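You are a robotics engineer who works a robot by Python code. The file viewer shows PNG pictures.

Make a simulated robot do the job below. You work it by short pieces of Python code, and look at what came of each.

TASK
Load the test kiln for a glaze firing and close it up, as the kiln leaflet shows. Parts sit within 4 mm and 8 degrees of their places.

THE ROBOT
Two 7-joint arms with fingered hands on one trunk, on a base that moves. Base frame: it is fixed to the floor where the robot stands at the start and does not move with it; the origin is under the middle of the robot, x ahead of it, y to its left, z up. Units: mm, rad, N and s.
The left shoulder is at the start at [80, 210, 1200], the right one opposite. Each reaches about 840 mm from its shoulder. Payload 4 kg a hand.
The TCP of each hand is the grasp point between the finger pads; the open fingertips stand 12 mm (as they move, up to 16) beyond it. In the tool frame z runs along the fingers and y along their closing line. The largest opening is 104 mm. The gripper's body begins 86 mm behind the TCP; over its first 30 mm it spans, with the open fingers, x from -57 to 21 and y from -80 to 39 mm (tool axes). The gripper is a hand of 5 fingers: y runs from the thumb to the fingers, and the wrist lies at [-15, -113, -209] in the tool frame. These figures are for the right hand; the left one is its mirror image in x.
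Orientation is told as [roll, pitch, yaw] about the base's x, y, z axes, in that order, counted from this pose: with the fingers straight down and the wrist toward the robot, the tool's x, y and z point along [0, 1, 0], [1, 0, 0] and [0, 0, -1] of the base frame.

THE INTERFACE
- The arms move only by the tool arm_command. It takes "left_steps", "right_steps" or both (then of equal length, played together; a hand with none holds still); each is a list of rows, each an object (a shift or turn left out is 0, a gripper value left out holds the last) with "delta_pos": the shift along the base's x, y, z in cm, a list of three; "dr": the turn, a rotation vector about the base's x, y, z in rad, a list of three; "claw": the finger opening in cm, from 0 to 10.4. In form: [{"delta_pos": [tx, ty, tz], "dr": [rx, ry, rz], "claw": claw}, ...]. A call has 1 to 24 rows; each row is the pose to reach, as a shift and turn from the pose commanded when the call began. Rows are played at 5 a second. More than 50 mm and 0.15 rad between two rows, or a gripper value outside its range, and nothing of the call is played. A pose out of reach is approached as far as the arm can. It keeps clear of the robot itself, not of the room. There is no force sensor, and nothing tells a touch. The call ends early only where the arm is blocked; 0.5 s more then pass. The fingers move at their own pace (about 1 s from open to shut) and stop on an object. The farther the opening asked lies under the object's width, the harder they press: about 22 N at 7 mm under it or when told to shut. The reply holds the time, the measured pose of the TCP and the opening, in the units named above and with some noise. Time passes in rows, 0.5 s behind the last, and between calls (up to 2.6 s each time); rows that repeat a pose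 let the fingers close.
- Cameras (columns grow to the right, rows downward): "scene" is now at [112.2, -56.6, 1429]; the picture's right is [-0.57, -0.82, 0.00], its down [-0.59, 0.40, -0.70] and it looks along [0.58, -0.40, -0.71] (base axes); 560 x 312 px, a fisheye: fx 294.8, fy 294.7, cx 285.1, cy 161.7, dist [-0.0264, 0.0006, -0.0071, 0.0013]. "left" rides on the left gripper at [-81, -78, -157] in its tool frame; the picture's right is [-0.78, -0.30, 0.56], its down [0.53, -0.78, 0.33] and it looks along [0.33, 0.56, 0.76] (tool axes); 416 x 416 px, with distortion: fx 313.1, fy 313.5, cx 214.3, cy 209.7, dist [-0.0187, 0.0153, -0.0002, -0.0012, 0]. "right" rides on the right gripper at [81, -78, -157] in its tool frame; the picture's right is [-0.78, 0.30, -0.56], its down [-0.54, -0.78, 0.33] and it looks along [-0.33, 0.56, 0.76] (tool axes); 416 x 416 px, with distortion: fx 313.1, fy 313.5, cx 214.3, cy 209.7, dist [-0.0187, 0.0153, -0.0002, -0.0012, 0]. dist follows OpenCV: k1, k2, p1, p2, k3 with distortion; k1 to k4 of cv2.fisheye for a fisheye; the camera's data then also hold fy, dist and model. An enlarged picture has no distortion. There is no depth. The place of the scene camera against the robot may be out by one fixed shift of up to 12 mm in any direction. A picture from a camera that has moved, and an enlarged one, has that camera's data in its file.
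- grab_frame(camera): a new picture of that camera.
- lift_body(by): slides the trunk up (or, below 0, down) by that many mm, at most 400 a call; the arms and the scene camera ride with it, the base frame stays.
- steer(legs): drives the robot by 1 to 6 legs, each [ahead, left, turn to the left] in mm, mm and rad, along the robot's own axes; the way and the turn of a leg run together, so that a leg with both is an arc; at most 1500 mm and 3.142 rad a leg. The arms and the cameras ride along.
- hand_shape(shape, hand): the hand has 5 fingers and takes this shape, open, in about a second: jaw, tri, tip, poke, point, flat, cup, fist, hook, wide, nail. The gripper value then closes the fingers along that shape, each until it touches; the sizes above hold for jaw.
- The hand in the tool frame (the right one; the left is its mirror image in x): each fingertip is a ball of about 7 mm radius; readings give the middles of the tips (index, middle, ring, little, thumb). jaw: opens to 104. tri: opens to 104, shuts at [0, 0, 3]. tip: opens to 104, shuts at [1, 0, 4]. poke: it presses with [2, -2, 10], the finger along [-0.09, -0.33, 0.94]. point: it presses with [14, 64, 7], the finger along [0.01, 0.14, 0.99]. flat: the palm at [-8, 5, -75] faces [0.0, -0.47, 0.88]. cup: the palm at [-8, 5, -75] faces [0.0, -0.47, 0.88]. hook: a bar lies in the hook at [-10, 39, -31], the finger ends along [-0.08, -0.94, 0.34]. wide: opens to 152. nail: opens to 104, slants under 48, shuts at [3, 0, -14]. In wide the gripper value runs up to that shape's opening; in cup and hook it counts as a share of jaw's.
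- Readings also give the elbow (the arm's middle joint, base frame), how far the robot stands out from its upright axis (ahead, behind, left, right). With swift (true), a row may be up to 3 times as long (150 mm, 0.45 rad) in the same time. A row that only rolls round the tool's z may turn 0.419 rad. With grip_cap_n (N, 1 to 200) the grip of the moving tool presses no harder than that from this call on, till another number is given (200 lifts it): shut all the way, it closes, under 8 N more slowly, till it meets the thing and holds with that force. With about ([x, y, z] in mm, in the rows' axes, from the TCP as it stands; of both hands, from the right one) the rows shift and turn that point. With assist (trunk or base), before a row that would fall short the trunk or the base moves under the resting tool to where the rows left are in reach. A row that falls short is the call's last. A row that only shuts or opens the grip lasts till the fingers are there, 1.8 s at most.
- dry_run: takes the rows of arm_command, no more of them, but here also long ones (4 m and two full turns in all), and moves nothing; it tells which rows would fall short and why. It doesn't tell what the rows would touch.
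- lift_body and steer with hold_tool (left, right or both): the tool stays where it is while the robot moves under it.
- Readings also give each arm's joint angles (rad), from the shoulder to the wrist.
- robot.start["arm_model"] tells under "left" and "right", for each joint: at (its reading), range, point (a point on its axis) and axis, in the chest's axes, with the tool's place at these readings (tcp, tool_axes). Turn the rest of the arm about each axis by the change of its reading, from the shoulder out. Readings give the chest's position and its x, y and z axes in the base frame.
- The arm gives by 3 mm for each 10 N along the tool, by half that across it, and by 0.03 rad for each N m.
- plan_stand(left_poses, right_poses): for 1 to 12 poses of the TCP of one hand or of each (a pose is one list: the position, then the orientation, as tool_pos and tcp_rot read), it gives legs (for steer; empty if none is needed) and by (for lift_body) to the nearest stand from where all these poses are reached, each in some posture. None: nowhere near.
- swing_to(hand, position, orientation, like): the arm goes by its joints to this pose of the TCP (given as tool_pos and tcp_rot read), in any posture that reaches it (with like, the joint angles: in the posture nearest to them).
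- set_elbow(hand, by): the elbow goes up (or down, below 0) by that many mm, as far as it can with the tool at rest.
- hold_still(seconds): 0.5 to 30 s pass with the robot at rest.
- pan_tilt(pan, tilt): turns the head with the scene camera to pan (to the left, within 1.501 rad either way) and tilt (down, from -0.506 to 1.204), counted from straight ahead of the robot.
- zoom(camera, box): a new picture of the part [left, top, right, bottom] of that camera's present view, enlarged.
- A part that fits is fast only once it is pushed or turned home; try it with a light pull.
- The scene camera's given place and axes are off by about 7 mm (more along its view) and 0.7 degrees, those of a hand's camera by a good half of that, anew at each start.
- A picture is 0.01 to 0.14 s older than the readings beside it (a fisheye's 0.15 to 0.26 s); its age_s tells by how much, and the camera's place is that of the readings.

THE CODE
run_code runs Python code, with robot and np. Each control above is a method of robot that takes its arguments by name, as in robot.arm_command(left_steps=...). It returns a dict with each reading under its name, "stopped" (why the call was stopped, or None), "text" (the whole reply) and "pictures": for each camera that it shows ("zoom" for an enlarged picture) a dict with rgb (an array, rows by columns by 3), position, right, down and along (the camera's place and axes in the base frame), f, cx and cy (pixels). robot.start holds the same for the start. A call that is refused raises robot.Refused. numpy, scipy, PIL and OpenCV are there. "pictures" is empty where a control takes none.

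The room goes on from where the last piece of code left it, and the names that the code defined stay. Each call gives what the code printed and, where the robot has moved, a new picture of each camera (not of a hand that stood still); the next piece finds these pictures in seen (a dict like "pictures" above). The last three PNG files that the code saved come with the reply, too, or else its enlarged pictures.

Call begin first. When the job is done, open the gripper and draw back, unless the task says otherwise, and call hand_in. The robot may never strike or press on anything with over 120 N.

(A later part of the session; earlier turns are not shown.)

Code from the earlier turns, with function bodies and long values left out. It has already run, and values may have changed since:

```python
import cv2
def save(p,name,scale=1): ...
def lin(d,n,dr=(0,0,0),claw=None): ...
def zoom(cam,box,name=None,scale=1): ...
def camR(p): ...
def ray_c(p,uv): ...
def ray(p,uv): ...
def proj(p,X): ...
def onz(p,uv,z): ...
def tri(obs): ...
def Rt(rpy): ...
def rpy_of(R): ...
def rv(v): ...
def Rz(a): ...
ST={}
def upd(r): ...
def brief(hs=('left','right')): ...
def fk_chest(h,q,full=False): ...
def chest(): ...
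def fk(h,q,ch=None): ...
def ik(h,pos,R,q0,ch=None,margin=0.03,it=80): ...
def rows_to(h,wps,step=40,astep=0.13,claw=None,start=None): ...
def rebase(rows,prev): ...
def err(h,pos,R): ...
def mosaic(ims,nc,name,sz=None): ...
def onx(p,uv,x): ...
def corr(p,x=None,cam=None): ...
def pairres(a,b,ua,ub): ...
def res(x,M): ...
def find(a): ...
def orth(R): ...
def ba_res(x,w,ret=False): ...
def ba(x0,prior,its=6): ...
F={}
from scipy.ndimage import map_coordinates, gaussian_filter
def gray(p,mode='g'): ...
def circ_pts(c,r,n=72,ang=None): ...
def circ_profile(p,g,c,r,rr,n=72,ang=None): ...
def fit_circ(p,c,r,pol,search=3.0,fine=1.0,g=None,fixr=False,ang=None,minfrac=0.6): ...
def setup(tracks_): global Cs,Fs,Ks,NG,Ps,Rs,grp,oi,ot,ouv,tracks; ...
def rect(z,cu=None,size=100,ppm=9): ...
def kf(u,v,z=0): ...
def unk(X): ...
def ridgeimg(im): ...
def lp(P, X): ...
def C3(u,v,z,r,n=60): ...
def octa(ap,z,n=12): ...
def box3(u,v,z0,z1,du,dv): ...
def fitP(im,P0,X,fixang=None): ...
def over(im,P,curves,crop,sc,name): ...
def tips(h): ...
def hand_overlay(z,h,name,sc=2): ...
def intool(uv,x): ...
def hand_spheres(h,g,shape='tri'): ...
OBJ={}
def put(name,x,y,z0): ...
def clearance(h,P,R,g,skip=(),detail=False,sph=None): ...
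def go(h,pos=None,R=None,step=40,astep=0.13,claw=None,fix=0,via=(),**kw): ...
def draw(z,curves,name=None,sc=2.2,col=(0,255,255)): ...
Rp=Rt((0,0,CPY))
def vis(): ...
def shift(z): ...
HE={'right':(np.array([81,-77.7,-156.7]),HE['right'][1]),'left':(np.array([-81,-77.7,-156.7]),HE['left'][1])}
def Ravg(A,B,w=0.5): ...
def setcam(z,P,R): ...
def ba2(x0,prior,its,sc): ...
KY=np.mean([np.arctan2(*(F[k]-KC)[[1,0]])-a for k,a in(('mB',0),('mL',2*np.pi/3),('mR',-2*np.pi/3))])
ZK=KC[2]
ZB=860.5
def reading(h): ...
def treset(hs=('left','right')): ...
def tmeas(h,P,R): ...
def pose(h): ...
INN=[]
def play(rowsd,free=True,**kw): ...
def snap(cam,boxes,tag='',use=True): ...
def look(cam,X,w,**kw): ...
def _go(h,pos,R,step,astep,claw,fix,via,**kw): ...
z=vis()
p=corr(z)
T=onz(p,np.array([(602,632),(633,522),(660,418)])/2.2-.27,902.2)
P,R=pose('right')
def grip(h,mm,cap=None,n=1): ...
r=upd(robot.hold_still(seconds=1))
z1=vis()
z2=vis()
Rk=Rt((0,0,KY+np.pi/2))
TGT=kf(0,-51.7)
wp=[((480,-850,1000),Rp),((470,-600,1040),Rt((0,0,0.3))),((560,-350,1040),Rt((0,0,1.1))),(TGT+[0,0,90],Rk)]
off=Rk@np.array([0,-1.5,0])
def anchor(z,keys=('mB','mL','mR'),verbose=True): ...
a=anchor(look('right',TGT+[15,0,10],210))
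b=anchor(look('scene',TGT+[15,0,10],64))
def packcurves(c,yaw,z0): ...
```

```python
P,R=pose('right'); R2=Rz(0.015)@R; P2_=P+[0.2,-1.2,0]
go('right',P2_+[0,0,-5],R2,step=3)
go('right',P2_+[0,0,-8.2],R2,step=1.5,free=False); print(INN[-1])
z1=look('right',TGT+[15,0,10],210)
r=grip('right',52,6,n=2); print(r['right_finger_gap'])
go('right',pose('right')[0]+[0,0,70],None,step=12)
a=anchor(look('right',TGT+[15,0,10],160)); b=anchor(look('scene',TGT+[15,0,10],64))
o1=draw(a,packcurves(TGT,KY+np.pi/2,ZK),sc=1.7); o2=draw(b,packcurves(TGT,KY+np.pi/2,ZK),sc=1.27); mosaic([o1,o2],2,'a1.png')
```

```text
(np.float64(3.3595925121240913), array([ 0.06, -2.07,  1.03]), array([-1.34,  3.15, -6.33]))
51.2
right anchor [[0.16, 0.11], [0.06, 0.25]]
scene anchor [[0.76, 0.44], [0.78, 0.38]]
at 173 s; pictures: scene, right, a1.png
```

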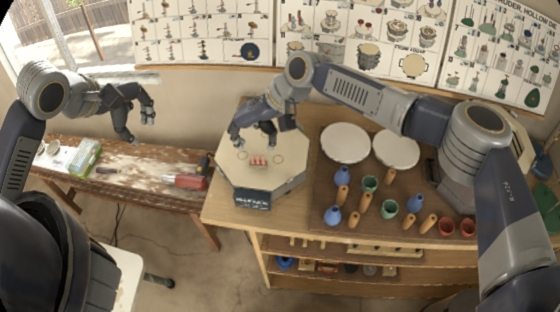

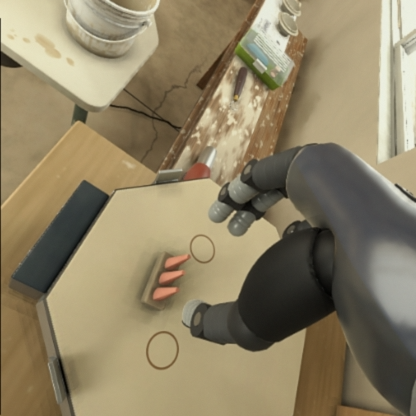

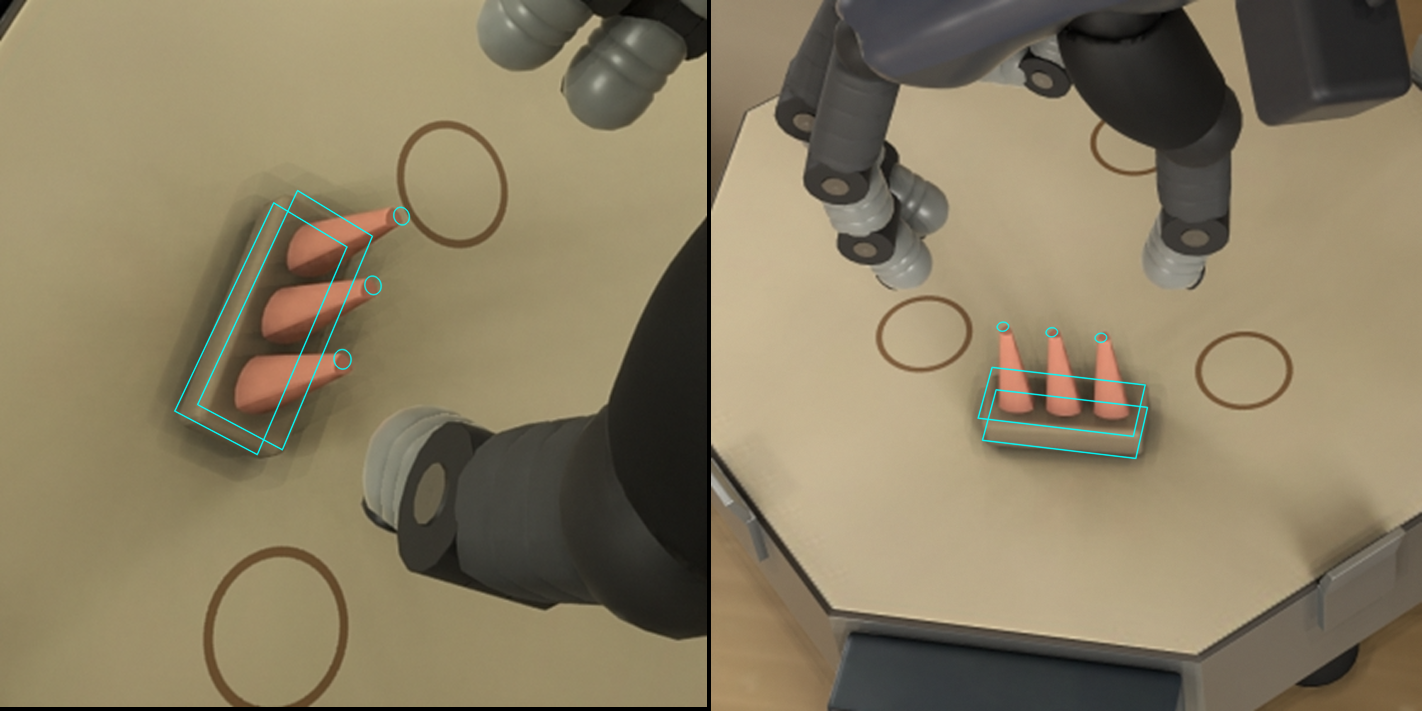

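```python
OBJ['pack']=[(*kf(u,-51.7)[:2],9.5,ZK,ZK+11) for u in(-15,-7,0,7,15)]+[(*kf(u,-51.7)[:2],4.5,ZK,ZK+42) for u in(-13,0,13)]
PT={'c':dict(H=38.8,dz=-4.5,open=53,r=17.8,pol=1),'S':dict(H=48,dz=-5,open=33,r=3.85,pol=1),'L':dict(H=72,dz=-8,open=33,r=3.85,pol=1),'v':dict(H=62.6,dz=-4.5,open=32,r=6.8,pol=1),'b':dict(H=22,dz=-3,open=60,r=21,pol=1)}
def scan(h,xy,z0,k,skip,yaws=np.radians(np.arange(-40,121,10))):
    t=PT[k]; out=[]
    for y in yaws:
        c=min(clearance(h,[xy[0],xy[1],z0+t['H']+t['dz']+d],Rt((0,0,y)),t['open'],skip=skip) for d in(0,15))
        out.append(f'{np.degrees(y):.0f}:{c[0]:.0f}{c[1][:2]}')
    return ' '.join(out)
for k in('c1','c2'): print(k,scan('right',F[k],ZB,'c',[k]))
print('cupL',scan('right',kf(-39,22.5),ZK,'c',['kiln']))
put('cL',*kf(-39,22.5)[:2],ZK); print('cupR',scan('right',kf(39,22.5),ZK,'c',['kiln']))
put('cR',*kf(39,22.5)[:2],ZK)
for k in('S1','S2','S3'): print(k,scan('right',F[k],ZB,'S',[k,'c1','c2']))
for k in('mB','mL','mR'): print(k,scan('right',F[k],ZK,'S',['kiln'])); print(k,'left hand',scan('left',F[k],ZK,'S',['kiln'],yaws=np.radians(np.arange(-120,41,10))))
del OBJ['cL'],OBJ['cR']
```

```text
c1 -40:-0S2 -30:1L2 -20:-5L2 -10:-8L2 0:-6L2 10:0L2 20:7L2 30:13c2 40:12c2 50:9v2 60:5v2 70:4v2 80:2v2 90:-2v2 100:-0v2 110:3v2 120:2S2
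c2 -40:6v3 -30:12v3 -20:15v3 -10:12v3 0:12v3 10:15v3 20:14c1 30:11S3 40:4S3 50:-3S3 60:-6S3 70:-5S3 80:-0S3 90:-8L2 100:-10L2 110:-5L2 120:4L2
cupL -40:47pa -30:48pa -20:41pa -10:34pa 0:28pa 10:23pa 20:21pa 30:22pa 40:25pa 50:30pa 60:36pa 70:42pa 80:50pa 90:53le 100:56le 110:42le 120:26le
cupR -40:28cL -30:24pa -20:21pa -10:21pa 0:24pa 10:29pa 20:36pa 30:31cL 40:24cL 50:18cL 60:12cL 70:9cL 80:7cL 90:7cL 100:4cL 110:4cL 120:6cL
S1 -40:-6L2 -30:-7L2 -20:-13L2 -10:-13L2 0:-9L2 10:-3L2 20:-4L2 30:-4L2 40:-4L1 50:-4L1 60:-2v1 70:-2v1 80:-2v1 90:-7v1 100:-8v1 110:-8v1 120:-3v1
S2 -40:4H2 -30:4H2 -20:4H2 -10:4H2 0:4H2 10:4H2 20:4H2 30:4H2 40:5H2 50:7H2 60:5ri 70:-6ri 80:-15ri 90:-19ri 100:-19ri 110:-15ri 120:-6ri
S3 -40:-4L3 -30:-1L3 -20:-3v3 -10:-6v3 0:-6v3 10:-1v3 20:3v3 30:7v3 40:8v3 50:4L3 60:-2L3 70:-7L3 80:-10L3 90:-10L3 100:-5L3 110:-8ri 120:-12ri
mB -40:-3cL -30:-1cL -20:2cL -10:5cL 0:9cL 10:8cR 20:4cR 30:1cR 40:-2cR 50:-3cR 60:-3cR 70:-2cR 80:1cR 90:-1cL 100:-4cL 110:-4cL 120:-4cL
mB left hand -120:-13le -110:-4cR -100:-4cR -90:-3cR -80:-0cR -70:-0cL -60:-2cL -50:-3cL -40:-3cL -30:-1cL -20:2cL -10:5cL 0:9cL 10:8cR 20:4cR 30:1cR 40:-2cR
mL -40:-3cL -30:-4cL -20:-4cL -10:-3cL 0:-2cL 10:-4cL 20:-5cL 30:-4cL 40:-1cL 50:2pa 60:2pa 70:4pa 80:7pa 90:11pa 100:16pa 110:16cL 120:12cL
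mL left hand -120:4pa -110:2pa -100:3pa -90:5pa -80:8pa -70:7cL -60:3cL -50:-1cL -40:-3cL -30:-5cL -20:-4cL -10:-3cL 0:-3cL 10:-4cL 20:-4cL 30:-3cL 40:-1cL
mR -40:2cR -30:-1cR -20:-4cR -10:-4cR 0:-4cR 10:-2cR 20:-3cR 30:-5cR 40:-4cR 50:-3cR 60:0cR 70:4cR 80:8cR 90:7pa 100:4pa 110:2pa 120:3pa
mR left hand -120:9cR -110:13cR -100:17cR -90:14pa -80:10pa -70:6pa -60:3pa -50:2pa -40:1cR -30:-2cR -20:-4cR -10:-5cR 0:-4cR 10:-2cR 20:-3cR 30:-4cR 40:-4cR
at 173 s; pictures: none, as the robot has not moved
```

```python
def meas_obj(h,k,c,w=110,anch=None,search=3.0,show=None):
    t=PT[k]; z=look(h,c,w); p=anch(z) if anch else corr(z); p['corrd']=1
    f=fit_circ(p,c,t['r'],t['pol'],search=search,fine=0.9,minfrac=0.5)
    if f is not None and show: draw(p,[C3(*f[0],f[1])],show,sc=1.6)
    return f,p
def transit(h,pos,R,zs=1010,step=35,claw=None):
    P,R1=pose(h); via=[]
    if P[2]<zs-1: via.append(((P[0],P[1],zs),R1,15))
    via.append(((pos[0],pos[1],max(zs,pos[2])),R))
    go(h,pos,R,via=via,step=step,astep=0.1,claw=claw,fix=2)
def pick_prep(h,name,R,z0=None,dz=None,op=None,zs=1010,hover=32):
    k=name[0]; t=PT[k]; z0=ZB if z0 is None else z0; dz=t['dz'] if dz is None else dz; op=op or t['open']
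    c=np.array([F[name][0],F[name][1],z0+t['H']])
    transit(h,c+[0,0,hover],R,zs=zs,claw=op)
    f,p=meas_obj(h,k,c,show='a1.png'); print('seen',f, 'delta',None if f is None else f[0]-c)
    assert f is not None and f[3]>0.5 and abs(f[1]-t['r'])<0.6
    c=(f[0]*0.75+c*0.25); G=c+[0,0,dz]
    print('clear',min(clearance(h,G+[0,0,d],R,op,skip=[name,'kiln']) for d in (0,10,20)))
    return G
def pick_do(h,name,G,R,cap=6,lift=20):
    go(h,G+[0,0,20],R,step=10,fix=1); go(h,G,R,step=7,fix=1)
    z0=look(h,G,190)
    r=grip(h,0,cap,n=2); r=upd(robot.hold_still(seconds=1.0)); print('gap',r[h+'_finger_gap'],np.array(r[h+'_fingertips'])[[0,1,4]].tolist())
    go(h,pose(h)[0]+[0,0,lift],None,step=5); print('gap',ST[h+'_finger_gap'])
    z1=look(h,G+[0,0,lift],190); mosaic([z0,z1],2,'a2.png',560); OBJ.pop(name,None)
Rg=Rt((0,0,np.radians(15)))
G=pick_prep('right','c2',Rg)
```

```text
seen (array([ 577.27, -497.96,  899.3 ]), np.float64(18.060473282513595), 0.0455019528533125, 1.0, 0.20464907514009756) delta [ 0.19 -0.42  0.  ]
clear (np.float64(15.6), 'c1')
at 179 s; pictures: scene, right, a1.png
```

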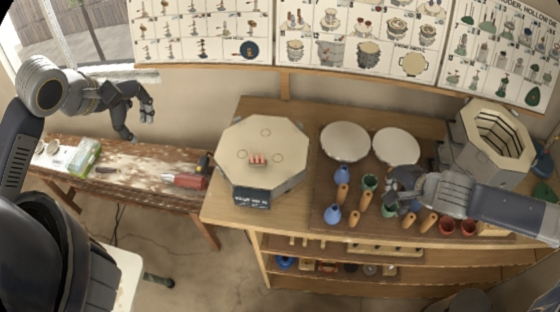

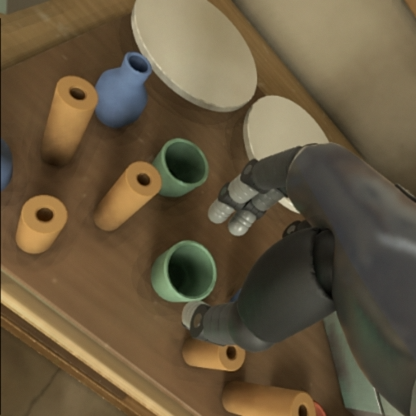

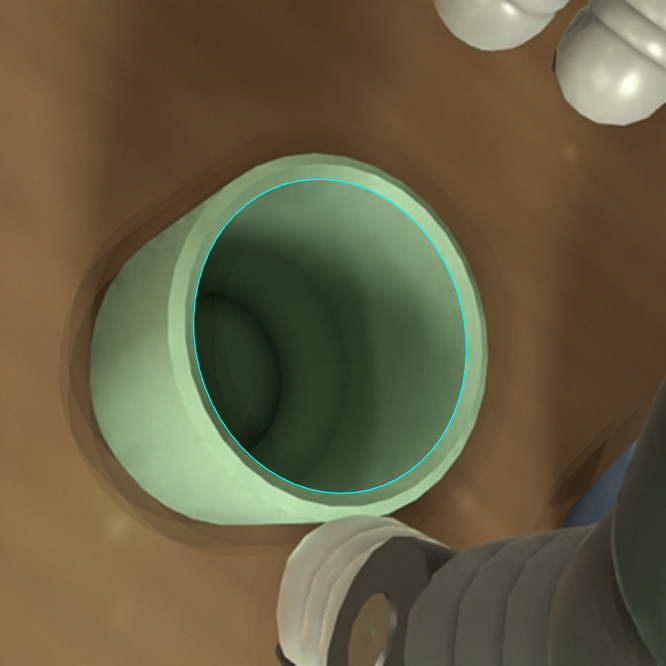

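```python
pick_do('right','c2',G,Rg)
```

```text
gap 32.1 [[9.7, 21.8, 4.3], [-8.9, 21.7, 4.1], [-0.1, -27.1, 3.1]]
gap 32.7
at 185 s; pictures: scene, right, a2.png
```

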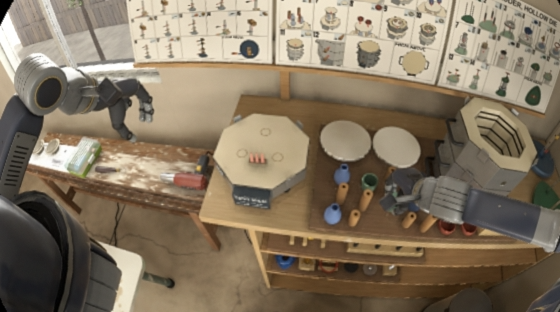

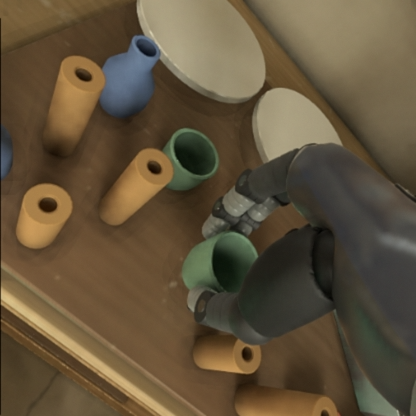

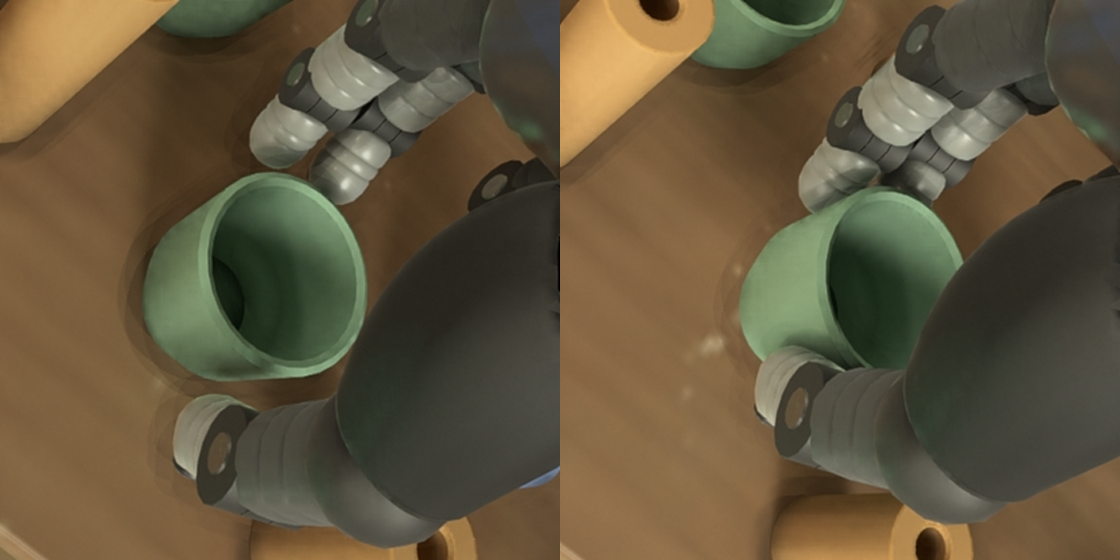

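```python
go('right',pose('right')[0]+[0,0,95],None,step=15)
go('right',(600,-330,1020),Rt((0,0,0.7)),step=30,astep=0.1,fix=1)
go('left',(570,-70,1040),Rt((-1.1,0,-0.35)),via=[((530,-20,1100),Rt((-0.6,0,-0.1)))],fix=1)
P,R=pose('right'); print(ST['right_finger_gap'],ST['right_fingertips'])
v1=look('left',P,110); v2=look('scene',P,70); v3=look('right',P,150)
def cupc(c,Rr=np.eye(3)): return [ (x@Rr.T)+c for x in (C3(0,0,0,21),C3(0,0,0,18),C3(0,0,-38.8,13))]
cur=cupc(P+[0,0,4.5])
mosaic([draw(v,cur,sc=600/v['rgb'].shape[0]) for v in (v1,v2,v3)],3,'a1.png')
```

```text
32.4 [[9.5, 19.2, 4.1], [-7.8, 23.4, 3.2], [-24.7, -4.2, -64.9], [-37.3, -6.7, -70.0], [0.2, -24.9, 3.2]]
at 192 s; pictures: scene, right, left, a1.png
```

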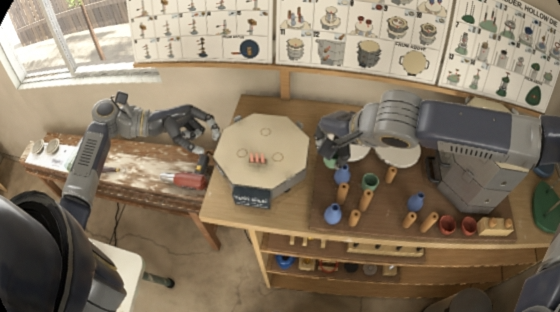

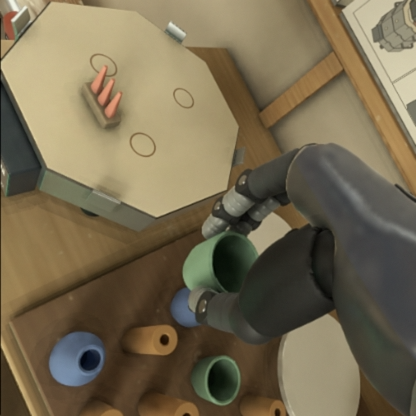

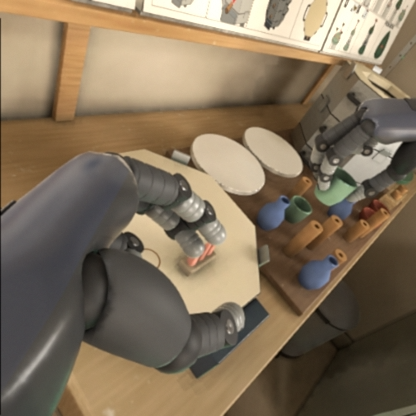

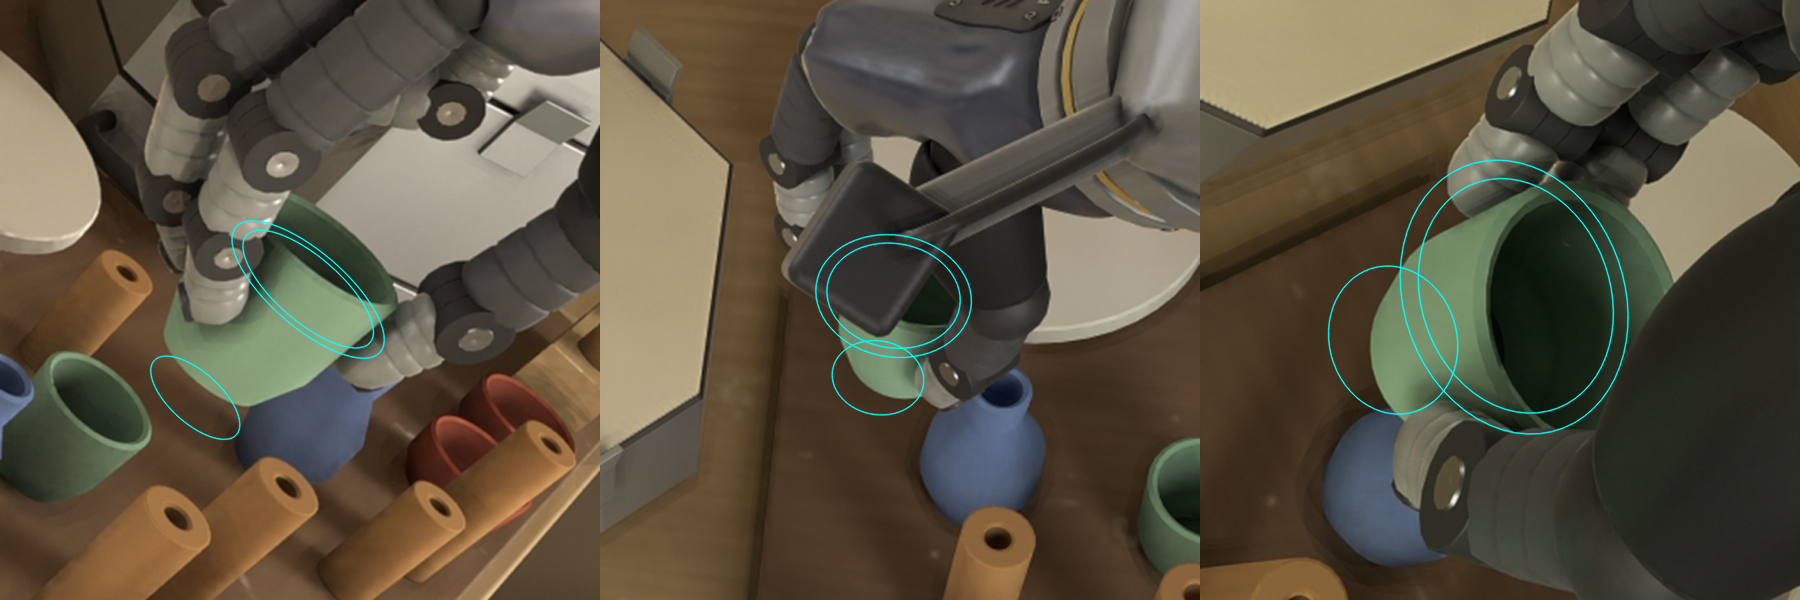

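```python
from scipy.spatial import ConvexHull
def cscore(im,k):
    f=gaussian_filter(im.astype(float),(0.8,0.8,0))+4; r,g,b=f[...,0],f[...,1],f[...,2]
    if k=='c': return np.log(g/r)-0.03
    if k=='v': return np.log(b/r)-0.1
    if k=='b': return np.log(r/g)-0.62
    if k in'SLp': return np.minimum(np.log(r/b)-0.62,np.log(r/112.))
def contour_pts(p,k,c,rad):
    s=cscore(p['rgb'],k); m=(s>0).astype(np.uint8); m=cv2.morphologyEx(m,cv2.MORPH_OPEN,np.ones((3,3),np.uint8))
    cs,_=cv2.findContours(m,cv2.RETR_EXTERNAL,cv2.CHAIN_APPROX_NONE); uv0=proj(p,c); rp=rad*p['f']/np.linalg.norm(c-p['position'])
    pts=[c_[:,0,:] for c_ in cs if cv2.contourArea(c_)>150 and np.linalg.norm(c_[:,0,:].mean(0)-uv0)<rp]
    if not pts: return np.zeros((0,2))
    pts=np.concatenate(pts).astype(float); H,W=m.shape
    return pts[(pts[:,0]>1)&(pts[:,0]<W-2)&(pts[:,1]>1)&(pts[:,1]<H-2)][::2]
PROF={'c':[[(13,0),(19.3,13),(21,38.8)]],'S':[[(11,0),(11,48)]],'L':[[(11,0),(11,72)]]}
def rev_rings(prof,x,H):  # x: top centre xyz, tilt rx, ry
    Rr=rv([x[3],x[4],0]); return [[C3(0,0,z-H,r,41)@Rr.T+x[:3] for r,z in seg] for seg in prof]
def sil_dist(p,rings,pts):
    ds=[]
    for seg in rings:
        uv=proj(p,np.concatenate(seg)); eq=ConvexHull(uv).equations; ds.append((pts@eq[:,:2].T+eq[:,2]).max(1))
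    return np.min(ds,0)
def fit_rev(ps,k,x0,prof=None,H=None,free=(0,1,2,3,4),scales=(4,2,1,0.5,0.3),rad=35,pts=None):
    prof=prof or PROF[k]; H=H or PT[k]['H']; x=np.array(x0,float); free=list(free); sc=np.array([1,1,1,.03,.03])
    pts=pts or [contour_pts(p,k,x[:3]-[0,0,H/2],rad) for p in ps]; mm=[np.linalg.norm(x[:3]-p['position'])/p['f'] for p in ps]
    def rs(y,x):
        xx=x.copy(); xx[free]+=y*sc[free]; rg=rev_rings(prof,xx,H)
        return np.concatenate([(sil_dist(p,rg,q)+0.5)*m for p,q,m in zip(ps,pts,mm) if len(q)])
    for s in scales:
        for it in range(3):
            r=rs(np.zeros(len(free)),x); w=np.where(r>0,1/(1+(r/(2*s))**2),1/(1+(r/s)**2)**1.5)
            J=np.array([(rs(0.05*np.eye(len(free))[i],x)-r)/0.05 for i in range(len(free))]).T
            y=-np.linalg.solve((J*w[:,None]).T@J+0.5*np.eye(len(free)),(J*w[:,None]).T@r); x[free]+=y*sc[free]
    return x,float((np.abs(r)<0.5).mean()),pts
def show_rev(ps,k,x,pts,name,prof=None,H=None,sz=560):
    out=[]
    for p,q in zip(ps,pts):
        p=dict(p); p['corrd']=1; s=sz/p['rgb'].shape[0]; o=draw(p,[c for seg in rev_rings(prof or PROF[k],x,H or PT[k]['H']) for c in seg],sc=s)
        for u in q: cv2.circle(o,(int((u[0]+.5)*s),int((u[1]+.5)*s)),1,(255,0,255),-1)
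        out.append(o)
    mosaic(out,len(out),name)
ps=[corr(v) for v in (v1,v2,v3)]
x,fr,pts=fit_rev(ps,'c',np.r_[P+R@[-6,0,-8],0,0]); print(x,np.degrees(x[3:]),fr,R.T@(x[:3]-P))
show_rev(ps,'c',x,pts,'a1.png')
```

```text
[ 597.38 -335.52 1036.72   -0.14    0.22] [-7.93 12.88] 0.04156275976724855 [ -2.99  -5.6  -17.49]
at 192 s; pictures: a1.png
```

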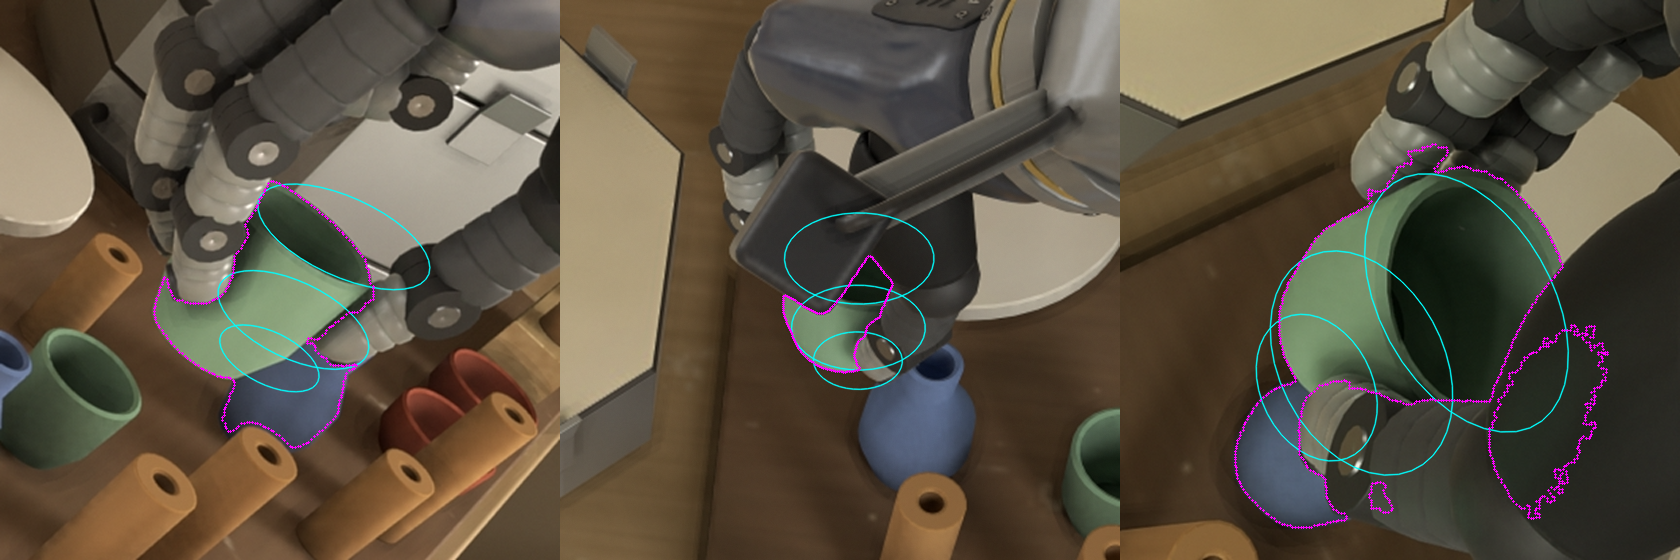

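```python
def cscore(im,k):
    f=gaussian_filter(im.astype(float),(0.8,0.8,0))+4; r,g,b=f[...,0],f[...,1],f[...,2]
    if k=='c': return np.minimum(np.log(g/r)-0.075,np.log(g/b)-0.15)
    if k=='v': return np.minimum(np.log(b/r)-0.12,np.log(b/g)-0.08)
    if k=='b': return np.log(r/g)-0.62
    if k in'SLp': return np.minimum(np.log(r/b)-0.62,np.log(r/112.))
def fit_rev(ps,k,x0,prof=None,H=None,free=(0,1,2,3,4),scales=(3,2,1,0.5,0.3),rad=35,pts=None):
    prof=prof or PROF[k]; H=H or PT[k]['H']; x=np.array(x0,float); free=list(free); sc=np.array([1,1,1,.03,.03])
    pts=pts or [contour_pts(p,k,x[:3]-[0,0,H/2],rad) for p in ps]; mm=[np.linalg.norm(x[:3]-p['position'])/p['f'] for p in ps]
    def rs(y,x):
        xx=x.copy(); xx[free]+=y*sc[free]; rg=rev_rings(prof,xx,H)
        return np.concatenate([(sil_dist(p,rg,q)+0.5)*m for p,q,m in zip(ps,pts,mm) if len(q)])
    for s in scales:
        for it in range(4):
            r=rs(np.zeros(len(free)),x); w=np.where(r>0,1/(1+(r/(1.5*s))**2)**2,1/(1+(r/s)**2)**2)
            J=np.array([(rs(0.05*np.eye(len(free))[i],x)-r)/0.05 for i in range(len(free))]).T
            y=-np.linalg.solve((J*w[:,None]).T@J+0.5*np.eye(len(free)),(J*w[:,None]).T@r); x[free]+=y*sc[free]
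    return x,float((np.abs(r)<0.5).mean()),pts
x,fr,pts=fit_rev(ps,'c',np.r_[P+R@[-6,0,-8],0,0]); print(x,np.degrees(x[3:]),fr,R.T@(x[:3]-P))
show_rev(ps,'c',x,pts,'a1.png')
```

```text
[ 604.73 -336.07 1029.63    0.03    0.07] [2.   4.19] 0.3133253301320528 [ -8.15  -0.33 -10.39]
at 192 s; pictures: a1.png
```

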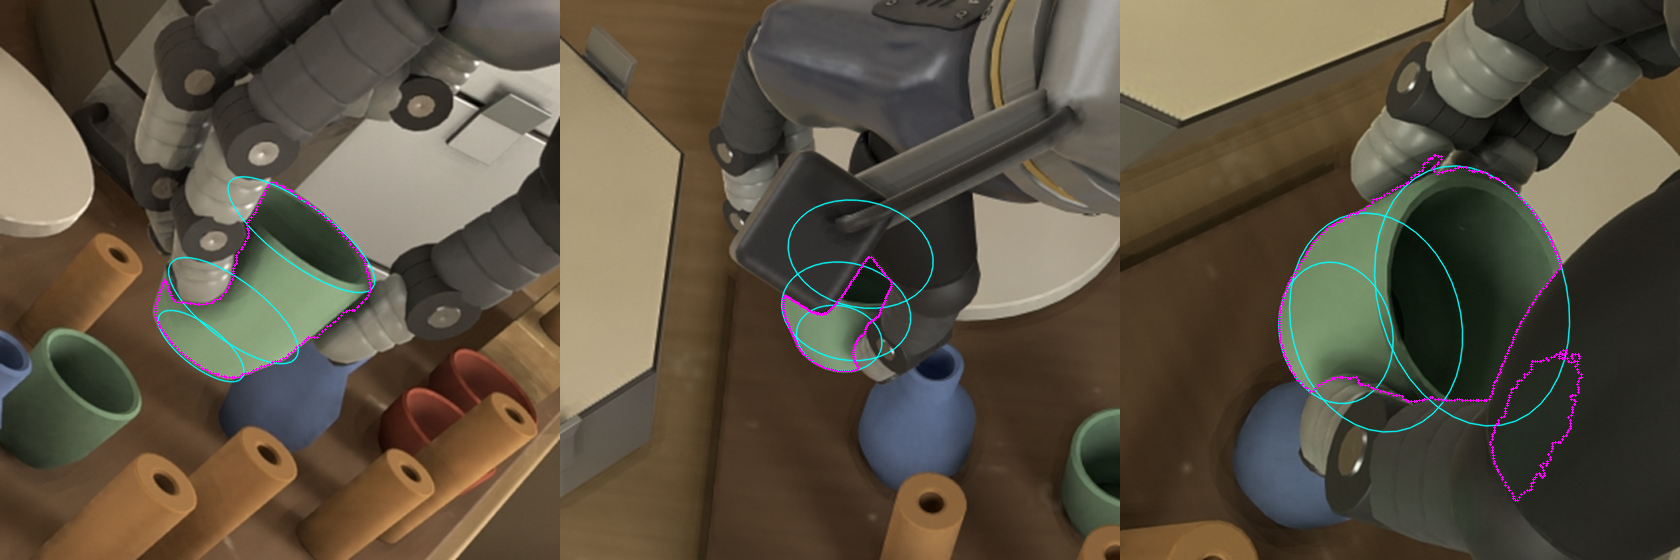

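```python
HELD={}
def set_held(h,x):
    P,R=pose(h); HELD[h]=dict(top=R.T@(x[:3]-P),ax=R.T@(rv([x[3],x[4],0])@[0,0,1.])); print('held top',HELD[h]['top'],'axis',HELD[h]['ax']*57.3)
def align(a,b):
    v=np.cross(a,b); s=np.linalg.norm(v); return np.eye(3) if s<1e-9 else rv(v/s*np.arctan2(s,a@b))
def held_pose(h,top,Ry):
    R=align(Ry@HELD[h]['ax'],np.array([0,0,1.]))@Ry; return np.array(top)-R@HELD[h]['top'],R
set_held('right',x)
def view_pose(h,C,T,px,Rref):
    d=ray_c(dict(f=313.,cx=214.3,cy=209.7),px)[0]; dt=HE[h][1]@d; w=np.array(T,float)-C; w/=np.linalg.norm(w)
    R=align(Rref@dt,w)@Rref; return np.array(C)-R@HE[h][0],R
VP=view_pose('left',np.array([560,170,1100.]),[680,-150,950],(325,230),Rt((-1.1,0,-0.35))); print(VP[0],rpy_of(VP[1]),ik('left',*VP,ST['left_joint angles']))
go('left',*VP,step=30,astep=0.1,fix=1); brief()
```

```text
held top [ -8.1   -0.29 -10.26] axis [ -4.19   2.08 -57.11]
[640.12  48.12 973.99] [-1.15 -0.14 -0.14] (array([ 0.98,  1.  , -0.99,  0.34,  2.16, -1.57, -0.76]), np.float64(0.026780519314165033))
left [639.9, 48.0, 973.6] [-1.148, -0.142, -0.135] gap 35.9 q [0.99, 0.988, -0.963, 0.354, 2.133, -1.573, -0.749] elb [309.7, 90.9, 1127.3]
right [599.3, -328.9, 1018.3] [0.001, -0.004, 0.697] gap 28.4 q [0.454, 1.649, -1.901, 1.73, 1.091, -0.726, 0.859] elb [449.1, -689.3, 1328.9]
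t 195.3 base [109.2, -332.3, -0.002] chest [114.0, -330.4, 1298.9] stopped None
at 195 s; pictures: scene, right, left
```

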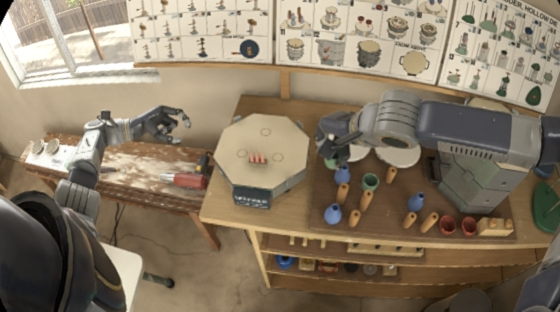

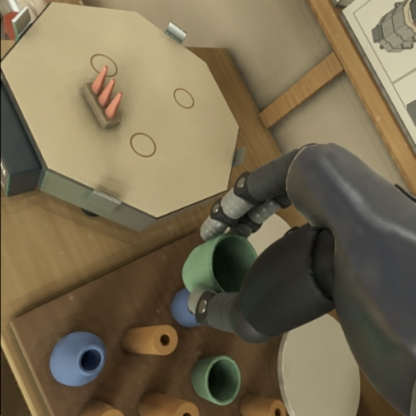

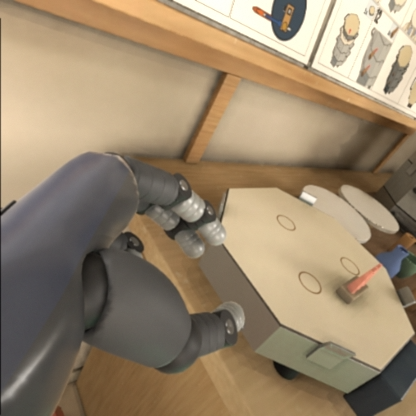

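```python
Ry=Rt((0,0,0.75)); TG=kf(-39,22.5,38.8)
Pp,Rpp=held_pose('right',TG+[0,0,7],Ry)
go('right',Pp,Rpp,via=[((Pp[0],Pp[1],1018),Rpp),(Pp+[0,0,20],Rpp,20)],step=15,astep=0.1,fix=1); print(ST['right_finger_gap'],ST['right_fingertips'])
ps=[anchor(look('left',TG,130)),anchor(look('scene',TG,64)),anchor(look('right',TG,190))]
x,fr,pts=fit_rev(ps,'c',np.r_[TG+[0,0,7],0,0]); print(x[:3]-TG,np.degrees(x[3:]),fr)
show_rev(ps,'c',x,pts,'a1.png')
```

```text
28.4 [[9.0, 18.8, 4.3], [-9.7, 22.7, 3.9], [-25.4, -5.9, -63.6], [-36.8, -6.2, -68.6], [-0.5, -26.1, 3.2]]
left anchor [[0.63, 1.63], [0.7, 1.31]]
scene anchor [[0.55, 0.26], [0.57, 0.29], [0.6, 0.28]]
right anchor None
[-0.43 -2.23  5.26] [ 1.34 -2.4 ] 0.3856920684292379
at 201 s; pictures: scene, right, a1.png
```

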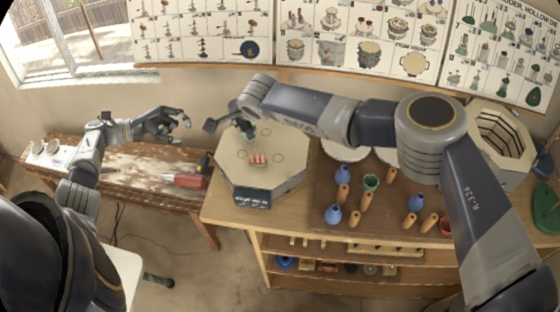

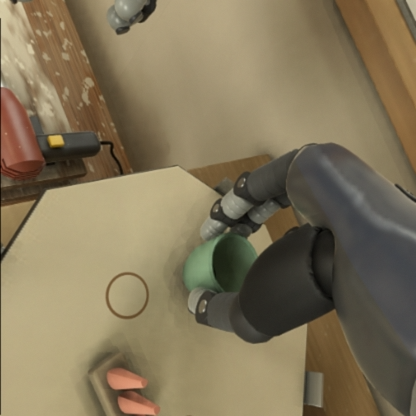

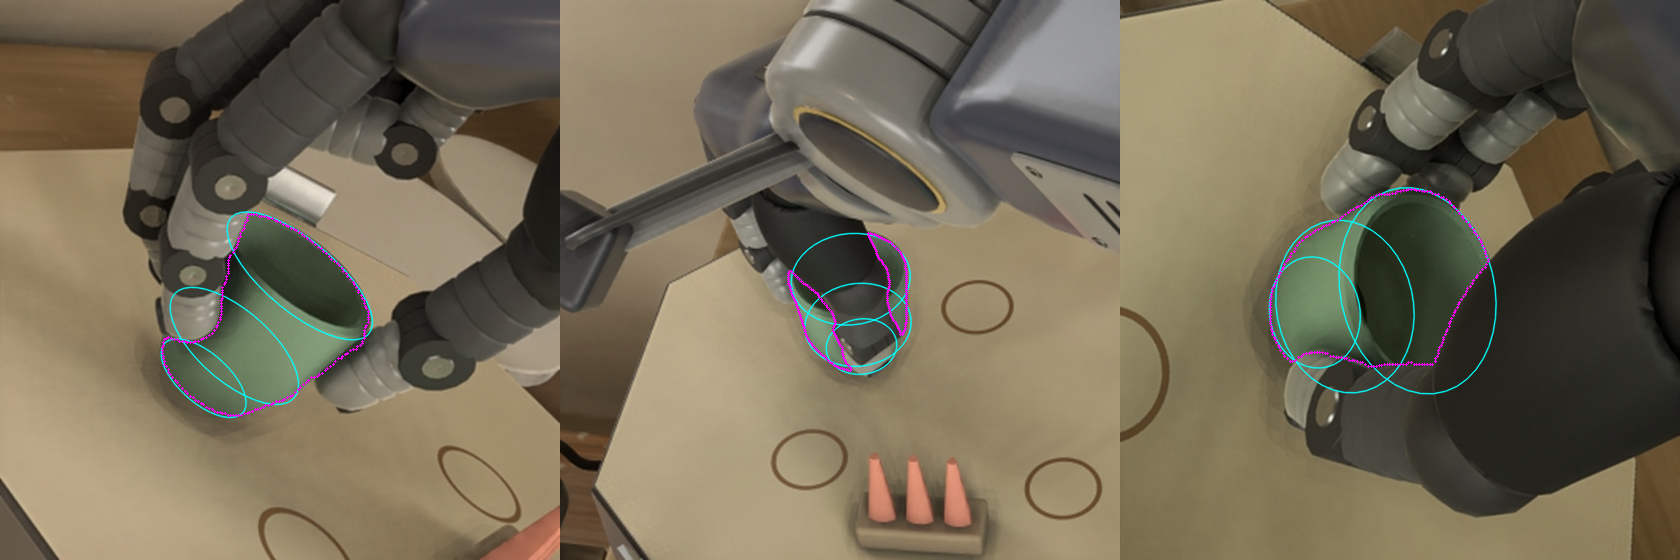

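```python
set_held('right',x); Pp,Rpp=held_pose('right',TG,Ry)
go('right',Pp+[0,0,3],Rpp,step=3,free=False); go('right',Pp+[0,0,-0.2],Rpp,step=1.5,free=False)
r=grip('right',45,6,n=2); r=grip('right',56,6,n=2); print(r['right_finger_gap'])
def rimcheck(k,c,cams=('scene','left'),w={'scene':64,'left':130,'right':190},name='a1.png',anch=anchor):
    t=PT[k]; out=[]; res=[]
    for cam in cams:
        p=anch(look(cam,c,w[cam])); f=fit_circ(p,c,t['r'],t['pol'],search=4,fine=0.9,minfrac=0.4)
        if f is not None: print(cam,'offset',(f[0]-c)[:2],'r %.2f frac %.2f'%(f[1],f[3])); res.append(f)
        out.append(draw(p,[C3(*c,t['r'])],sc=560/p['rgb'].shape[0]))
    mosaic(out,len(out),name); return res
go('right',pose('right')[0]+[0,0,60],None,step=8)
res=rimcheck('c',TG,cams=('scene','left','right'))
```

```text
held top [-8.61 -1.48 -8.89] axis [ -3.67  -0.74 -57.18]
54.2
scene anchor [[0.52, 0.41], [0.56, 0.43], [0.57, 0.42]]
scene offset [-0.81 -0.5 ] r 17.96 frac 0.83
left anchor [[0.61, 1.38], [0.65, 1.05]]
left offset [-0.85  1.29] r 17.63 frac 0.89
right anchor [[0.93, 1.14]]
right offset [-0.39  0.02] r 17.89 frac 0.99
at 207 s; pictures: scene, right, a1.png
```

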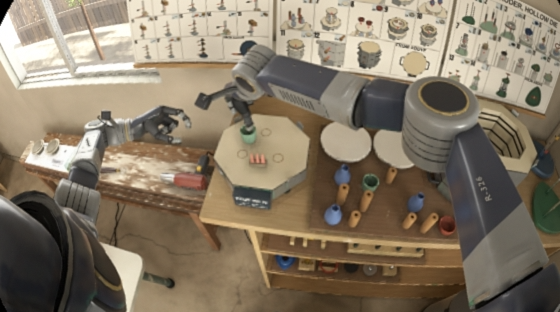

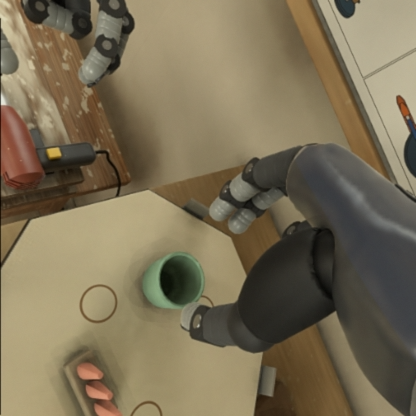

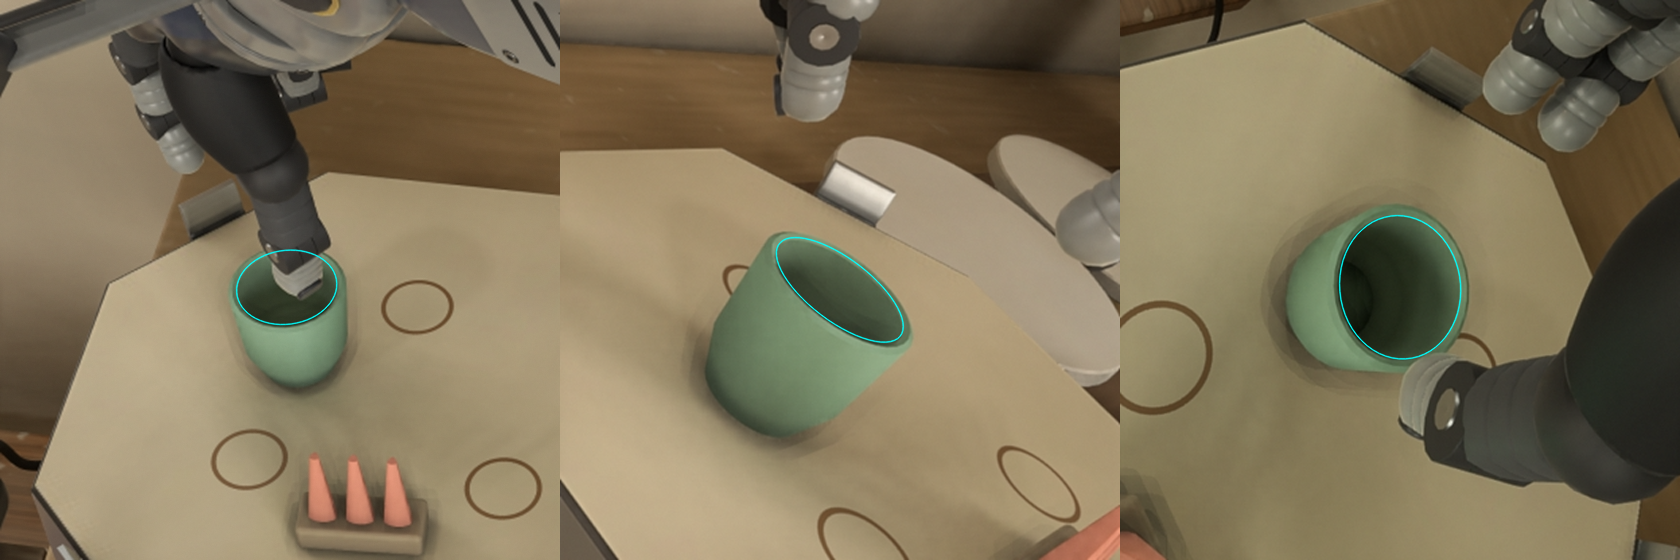

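```python
put('cL',*TG[:2],ZK)
Rg=Rt((0,0,np.radians(33)))
G=pick_prep('right','c1',Rg,zs=1020)
def pick_do(h,name,G,R,gaps,cap=6,lift=20):
    go(h,G+[0,0,20],R,step=10,fix=1); go(h,G,R,step=7,fix=1)
    zs=[look(h,G,190)]
    for g in gaps:
        r=grip(h,g,cap,n=2); print(g,'gap',r[h+'_finger_gap'],np.array(r[h+'_fingertips'])[[0,1,4]].tolist()); zs.append(look(h,G,190))
    if lift:
        go(h,pose(h)[0]+[0,0,lift],None,step=5); print('gap',ST[h+'_finger_gap'])
        zs.append(look(h,G+[0,0,lift],190)); OBJ.pop(name,None)
    mosaic(zs,len(zs),'a2.png',450)
pick_do('right','c1',G,Rg,[43,39,35.5],lift=0)
```

```text
seen (array([ 639.4 , -442.65,  899.3 ]), np.float64(17.93324674349334), 0.040795486955922125, 1.0, 0.27569588098602615) delta [-0.27 -1.15  0.  ]
clear (np.float64(18.4), 'L2')
note right reading off by [-1.77  3.06  0.8 ] [ 6.12  1.59 -0.95]
43 gap 42.9 [[8.0, 28.4, 3.9], [-8.6, 28.1, 4.3], [0.0, -29.8, 3.0]]
39 gap 38.6 [[8.7, 27.3, 5.2], [-7.9, 27.2, 2.2], [0.4, -26.7, 3.1]]
35.5 gap 36.1 [[9.0, 24.1, 3.5], [-8.7, 23.7, 2.4], [-0.5, -24.6, 3.5]]
at 218 s; pictures: scene, right, a1.png, a2.png
```

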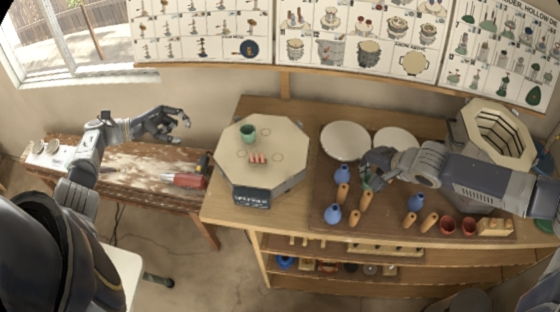

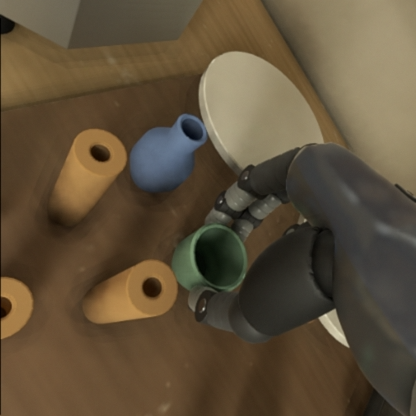

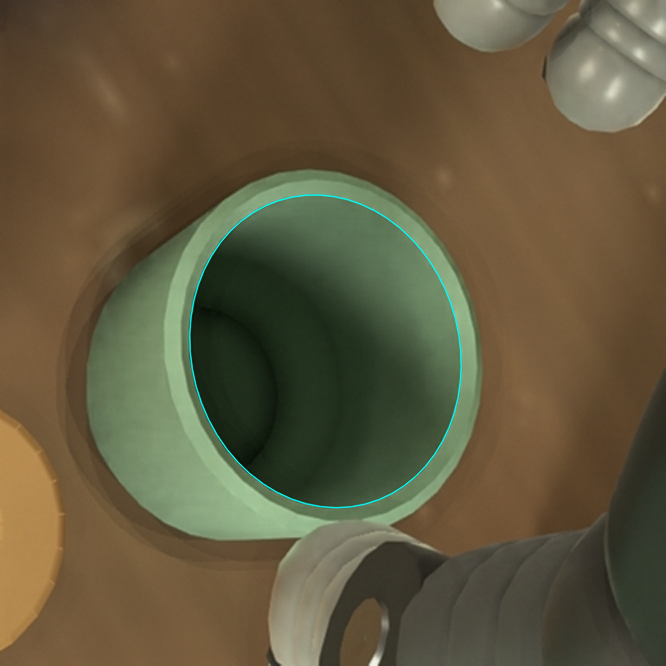

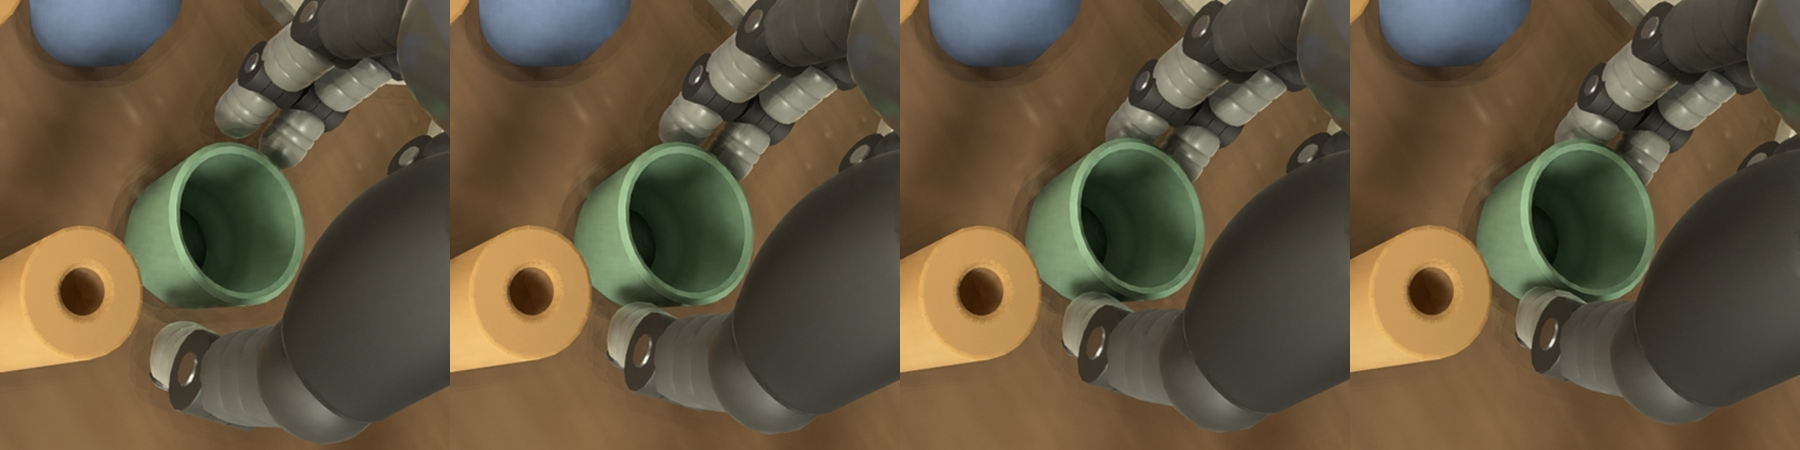

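```python
z0=look('right',G,190)
go('right',pose('right')[0]+[0,0,6],None,step=3); z1=look('right',G+[0,0,6],190)
upd(robot.hold_still(seconds=1.5)); z2=look('right',G+[0,0,6],190); print(ST['right_finger_gap'])
mosaic([z0,z1,z2],3,'a2.png',500)
```

```text
35.6
at 220 s; pictures: scene, right, a2.png
```

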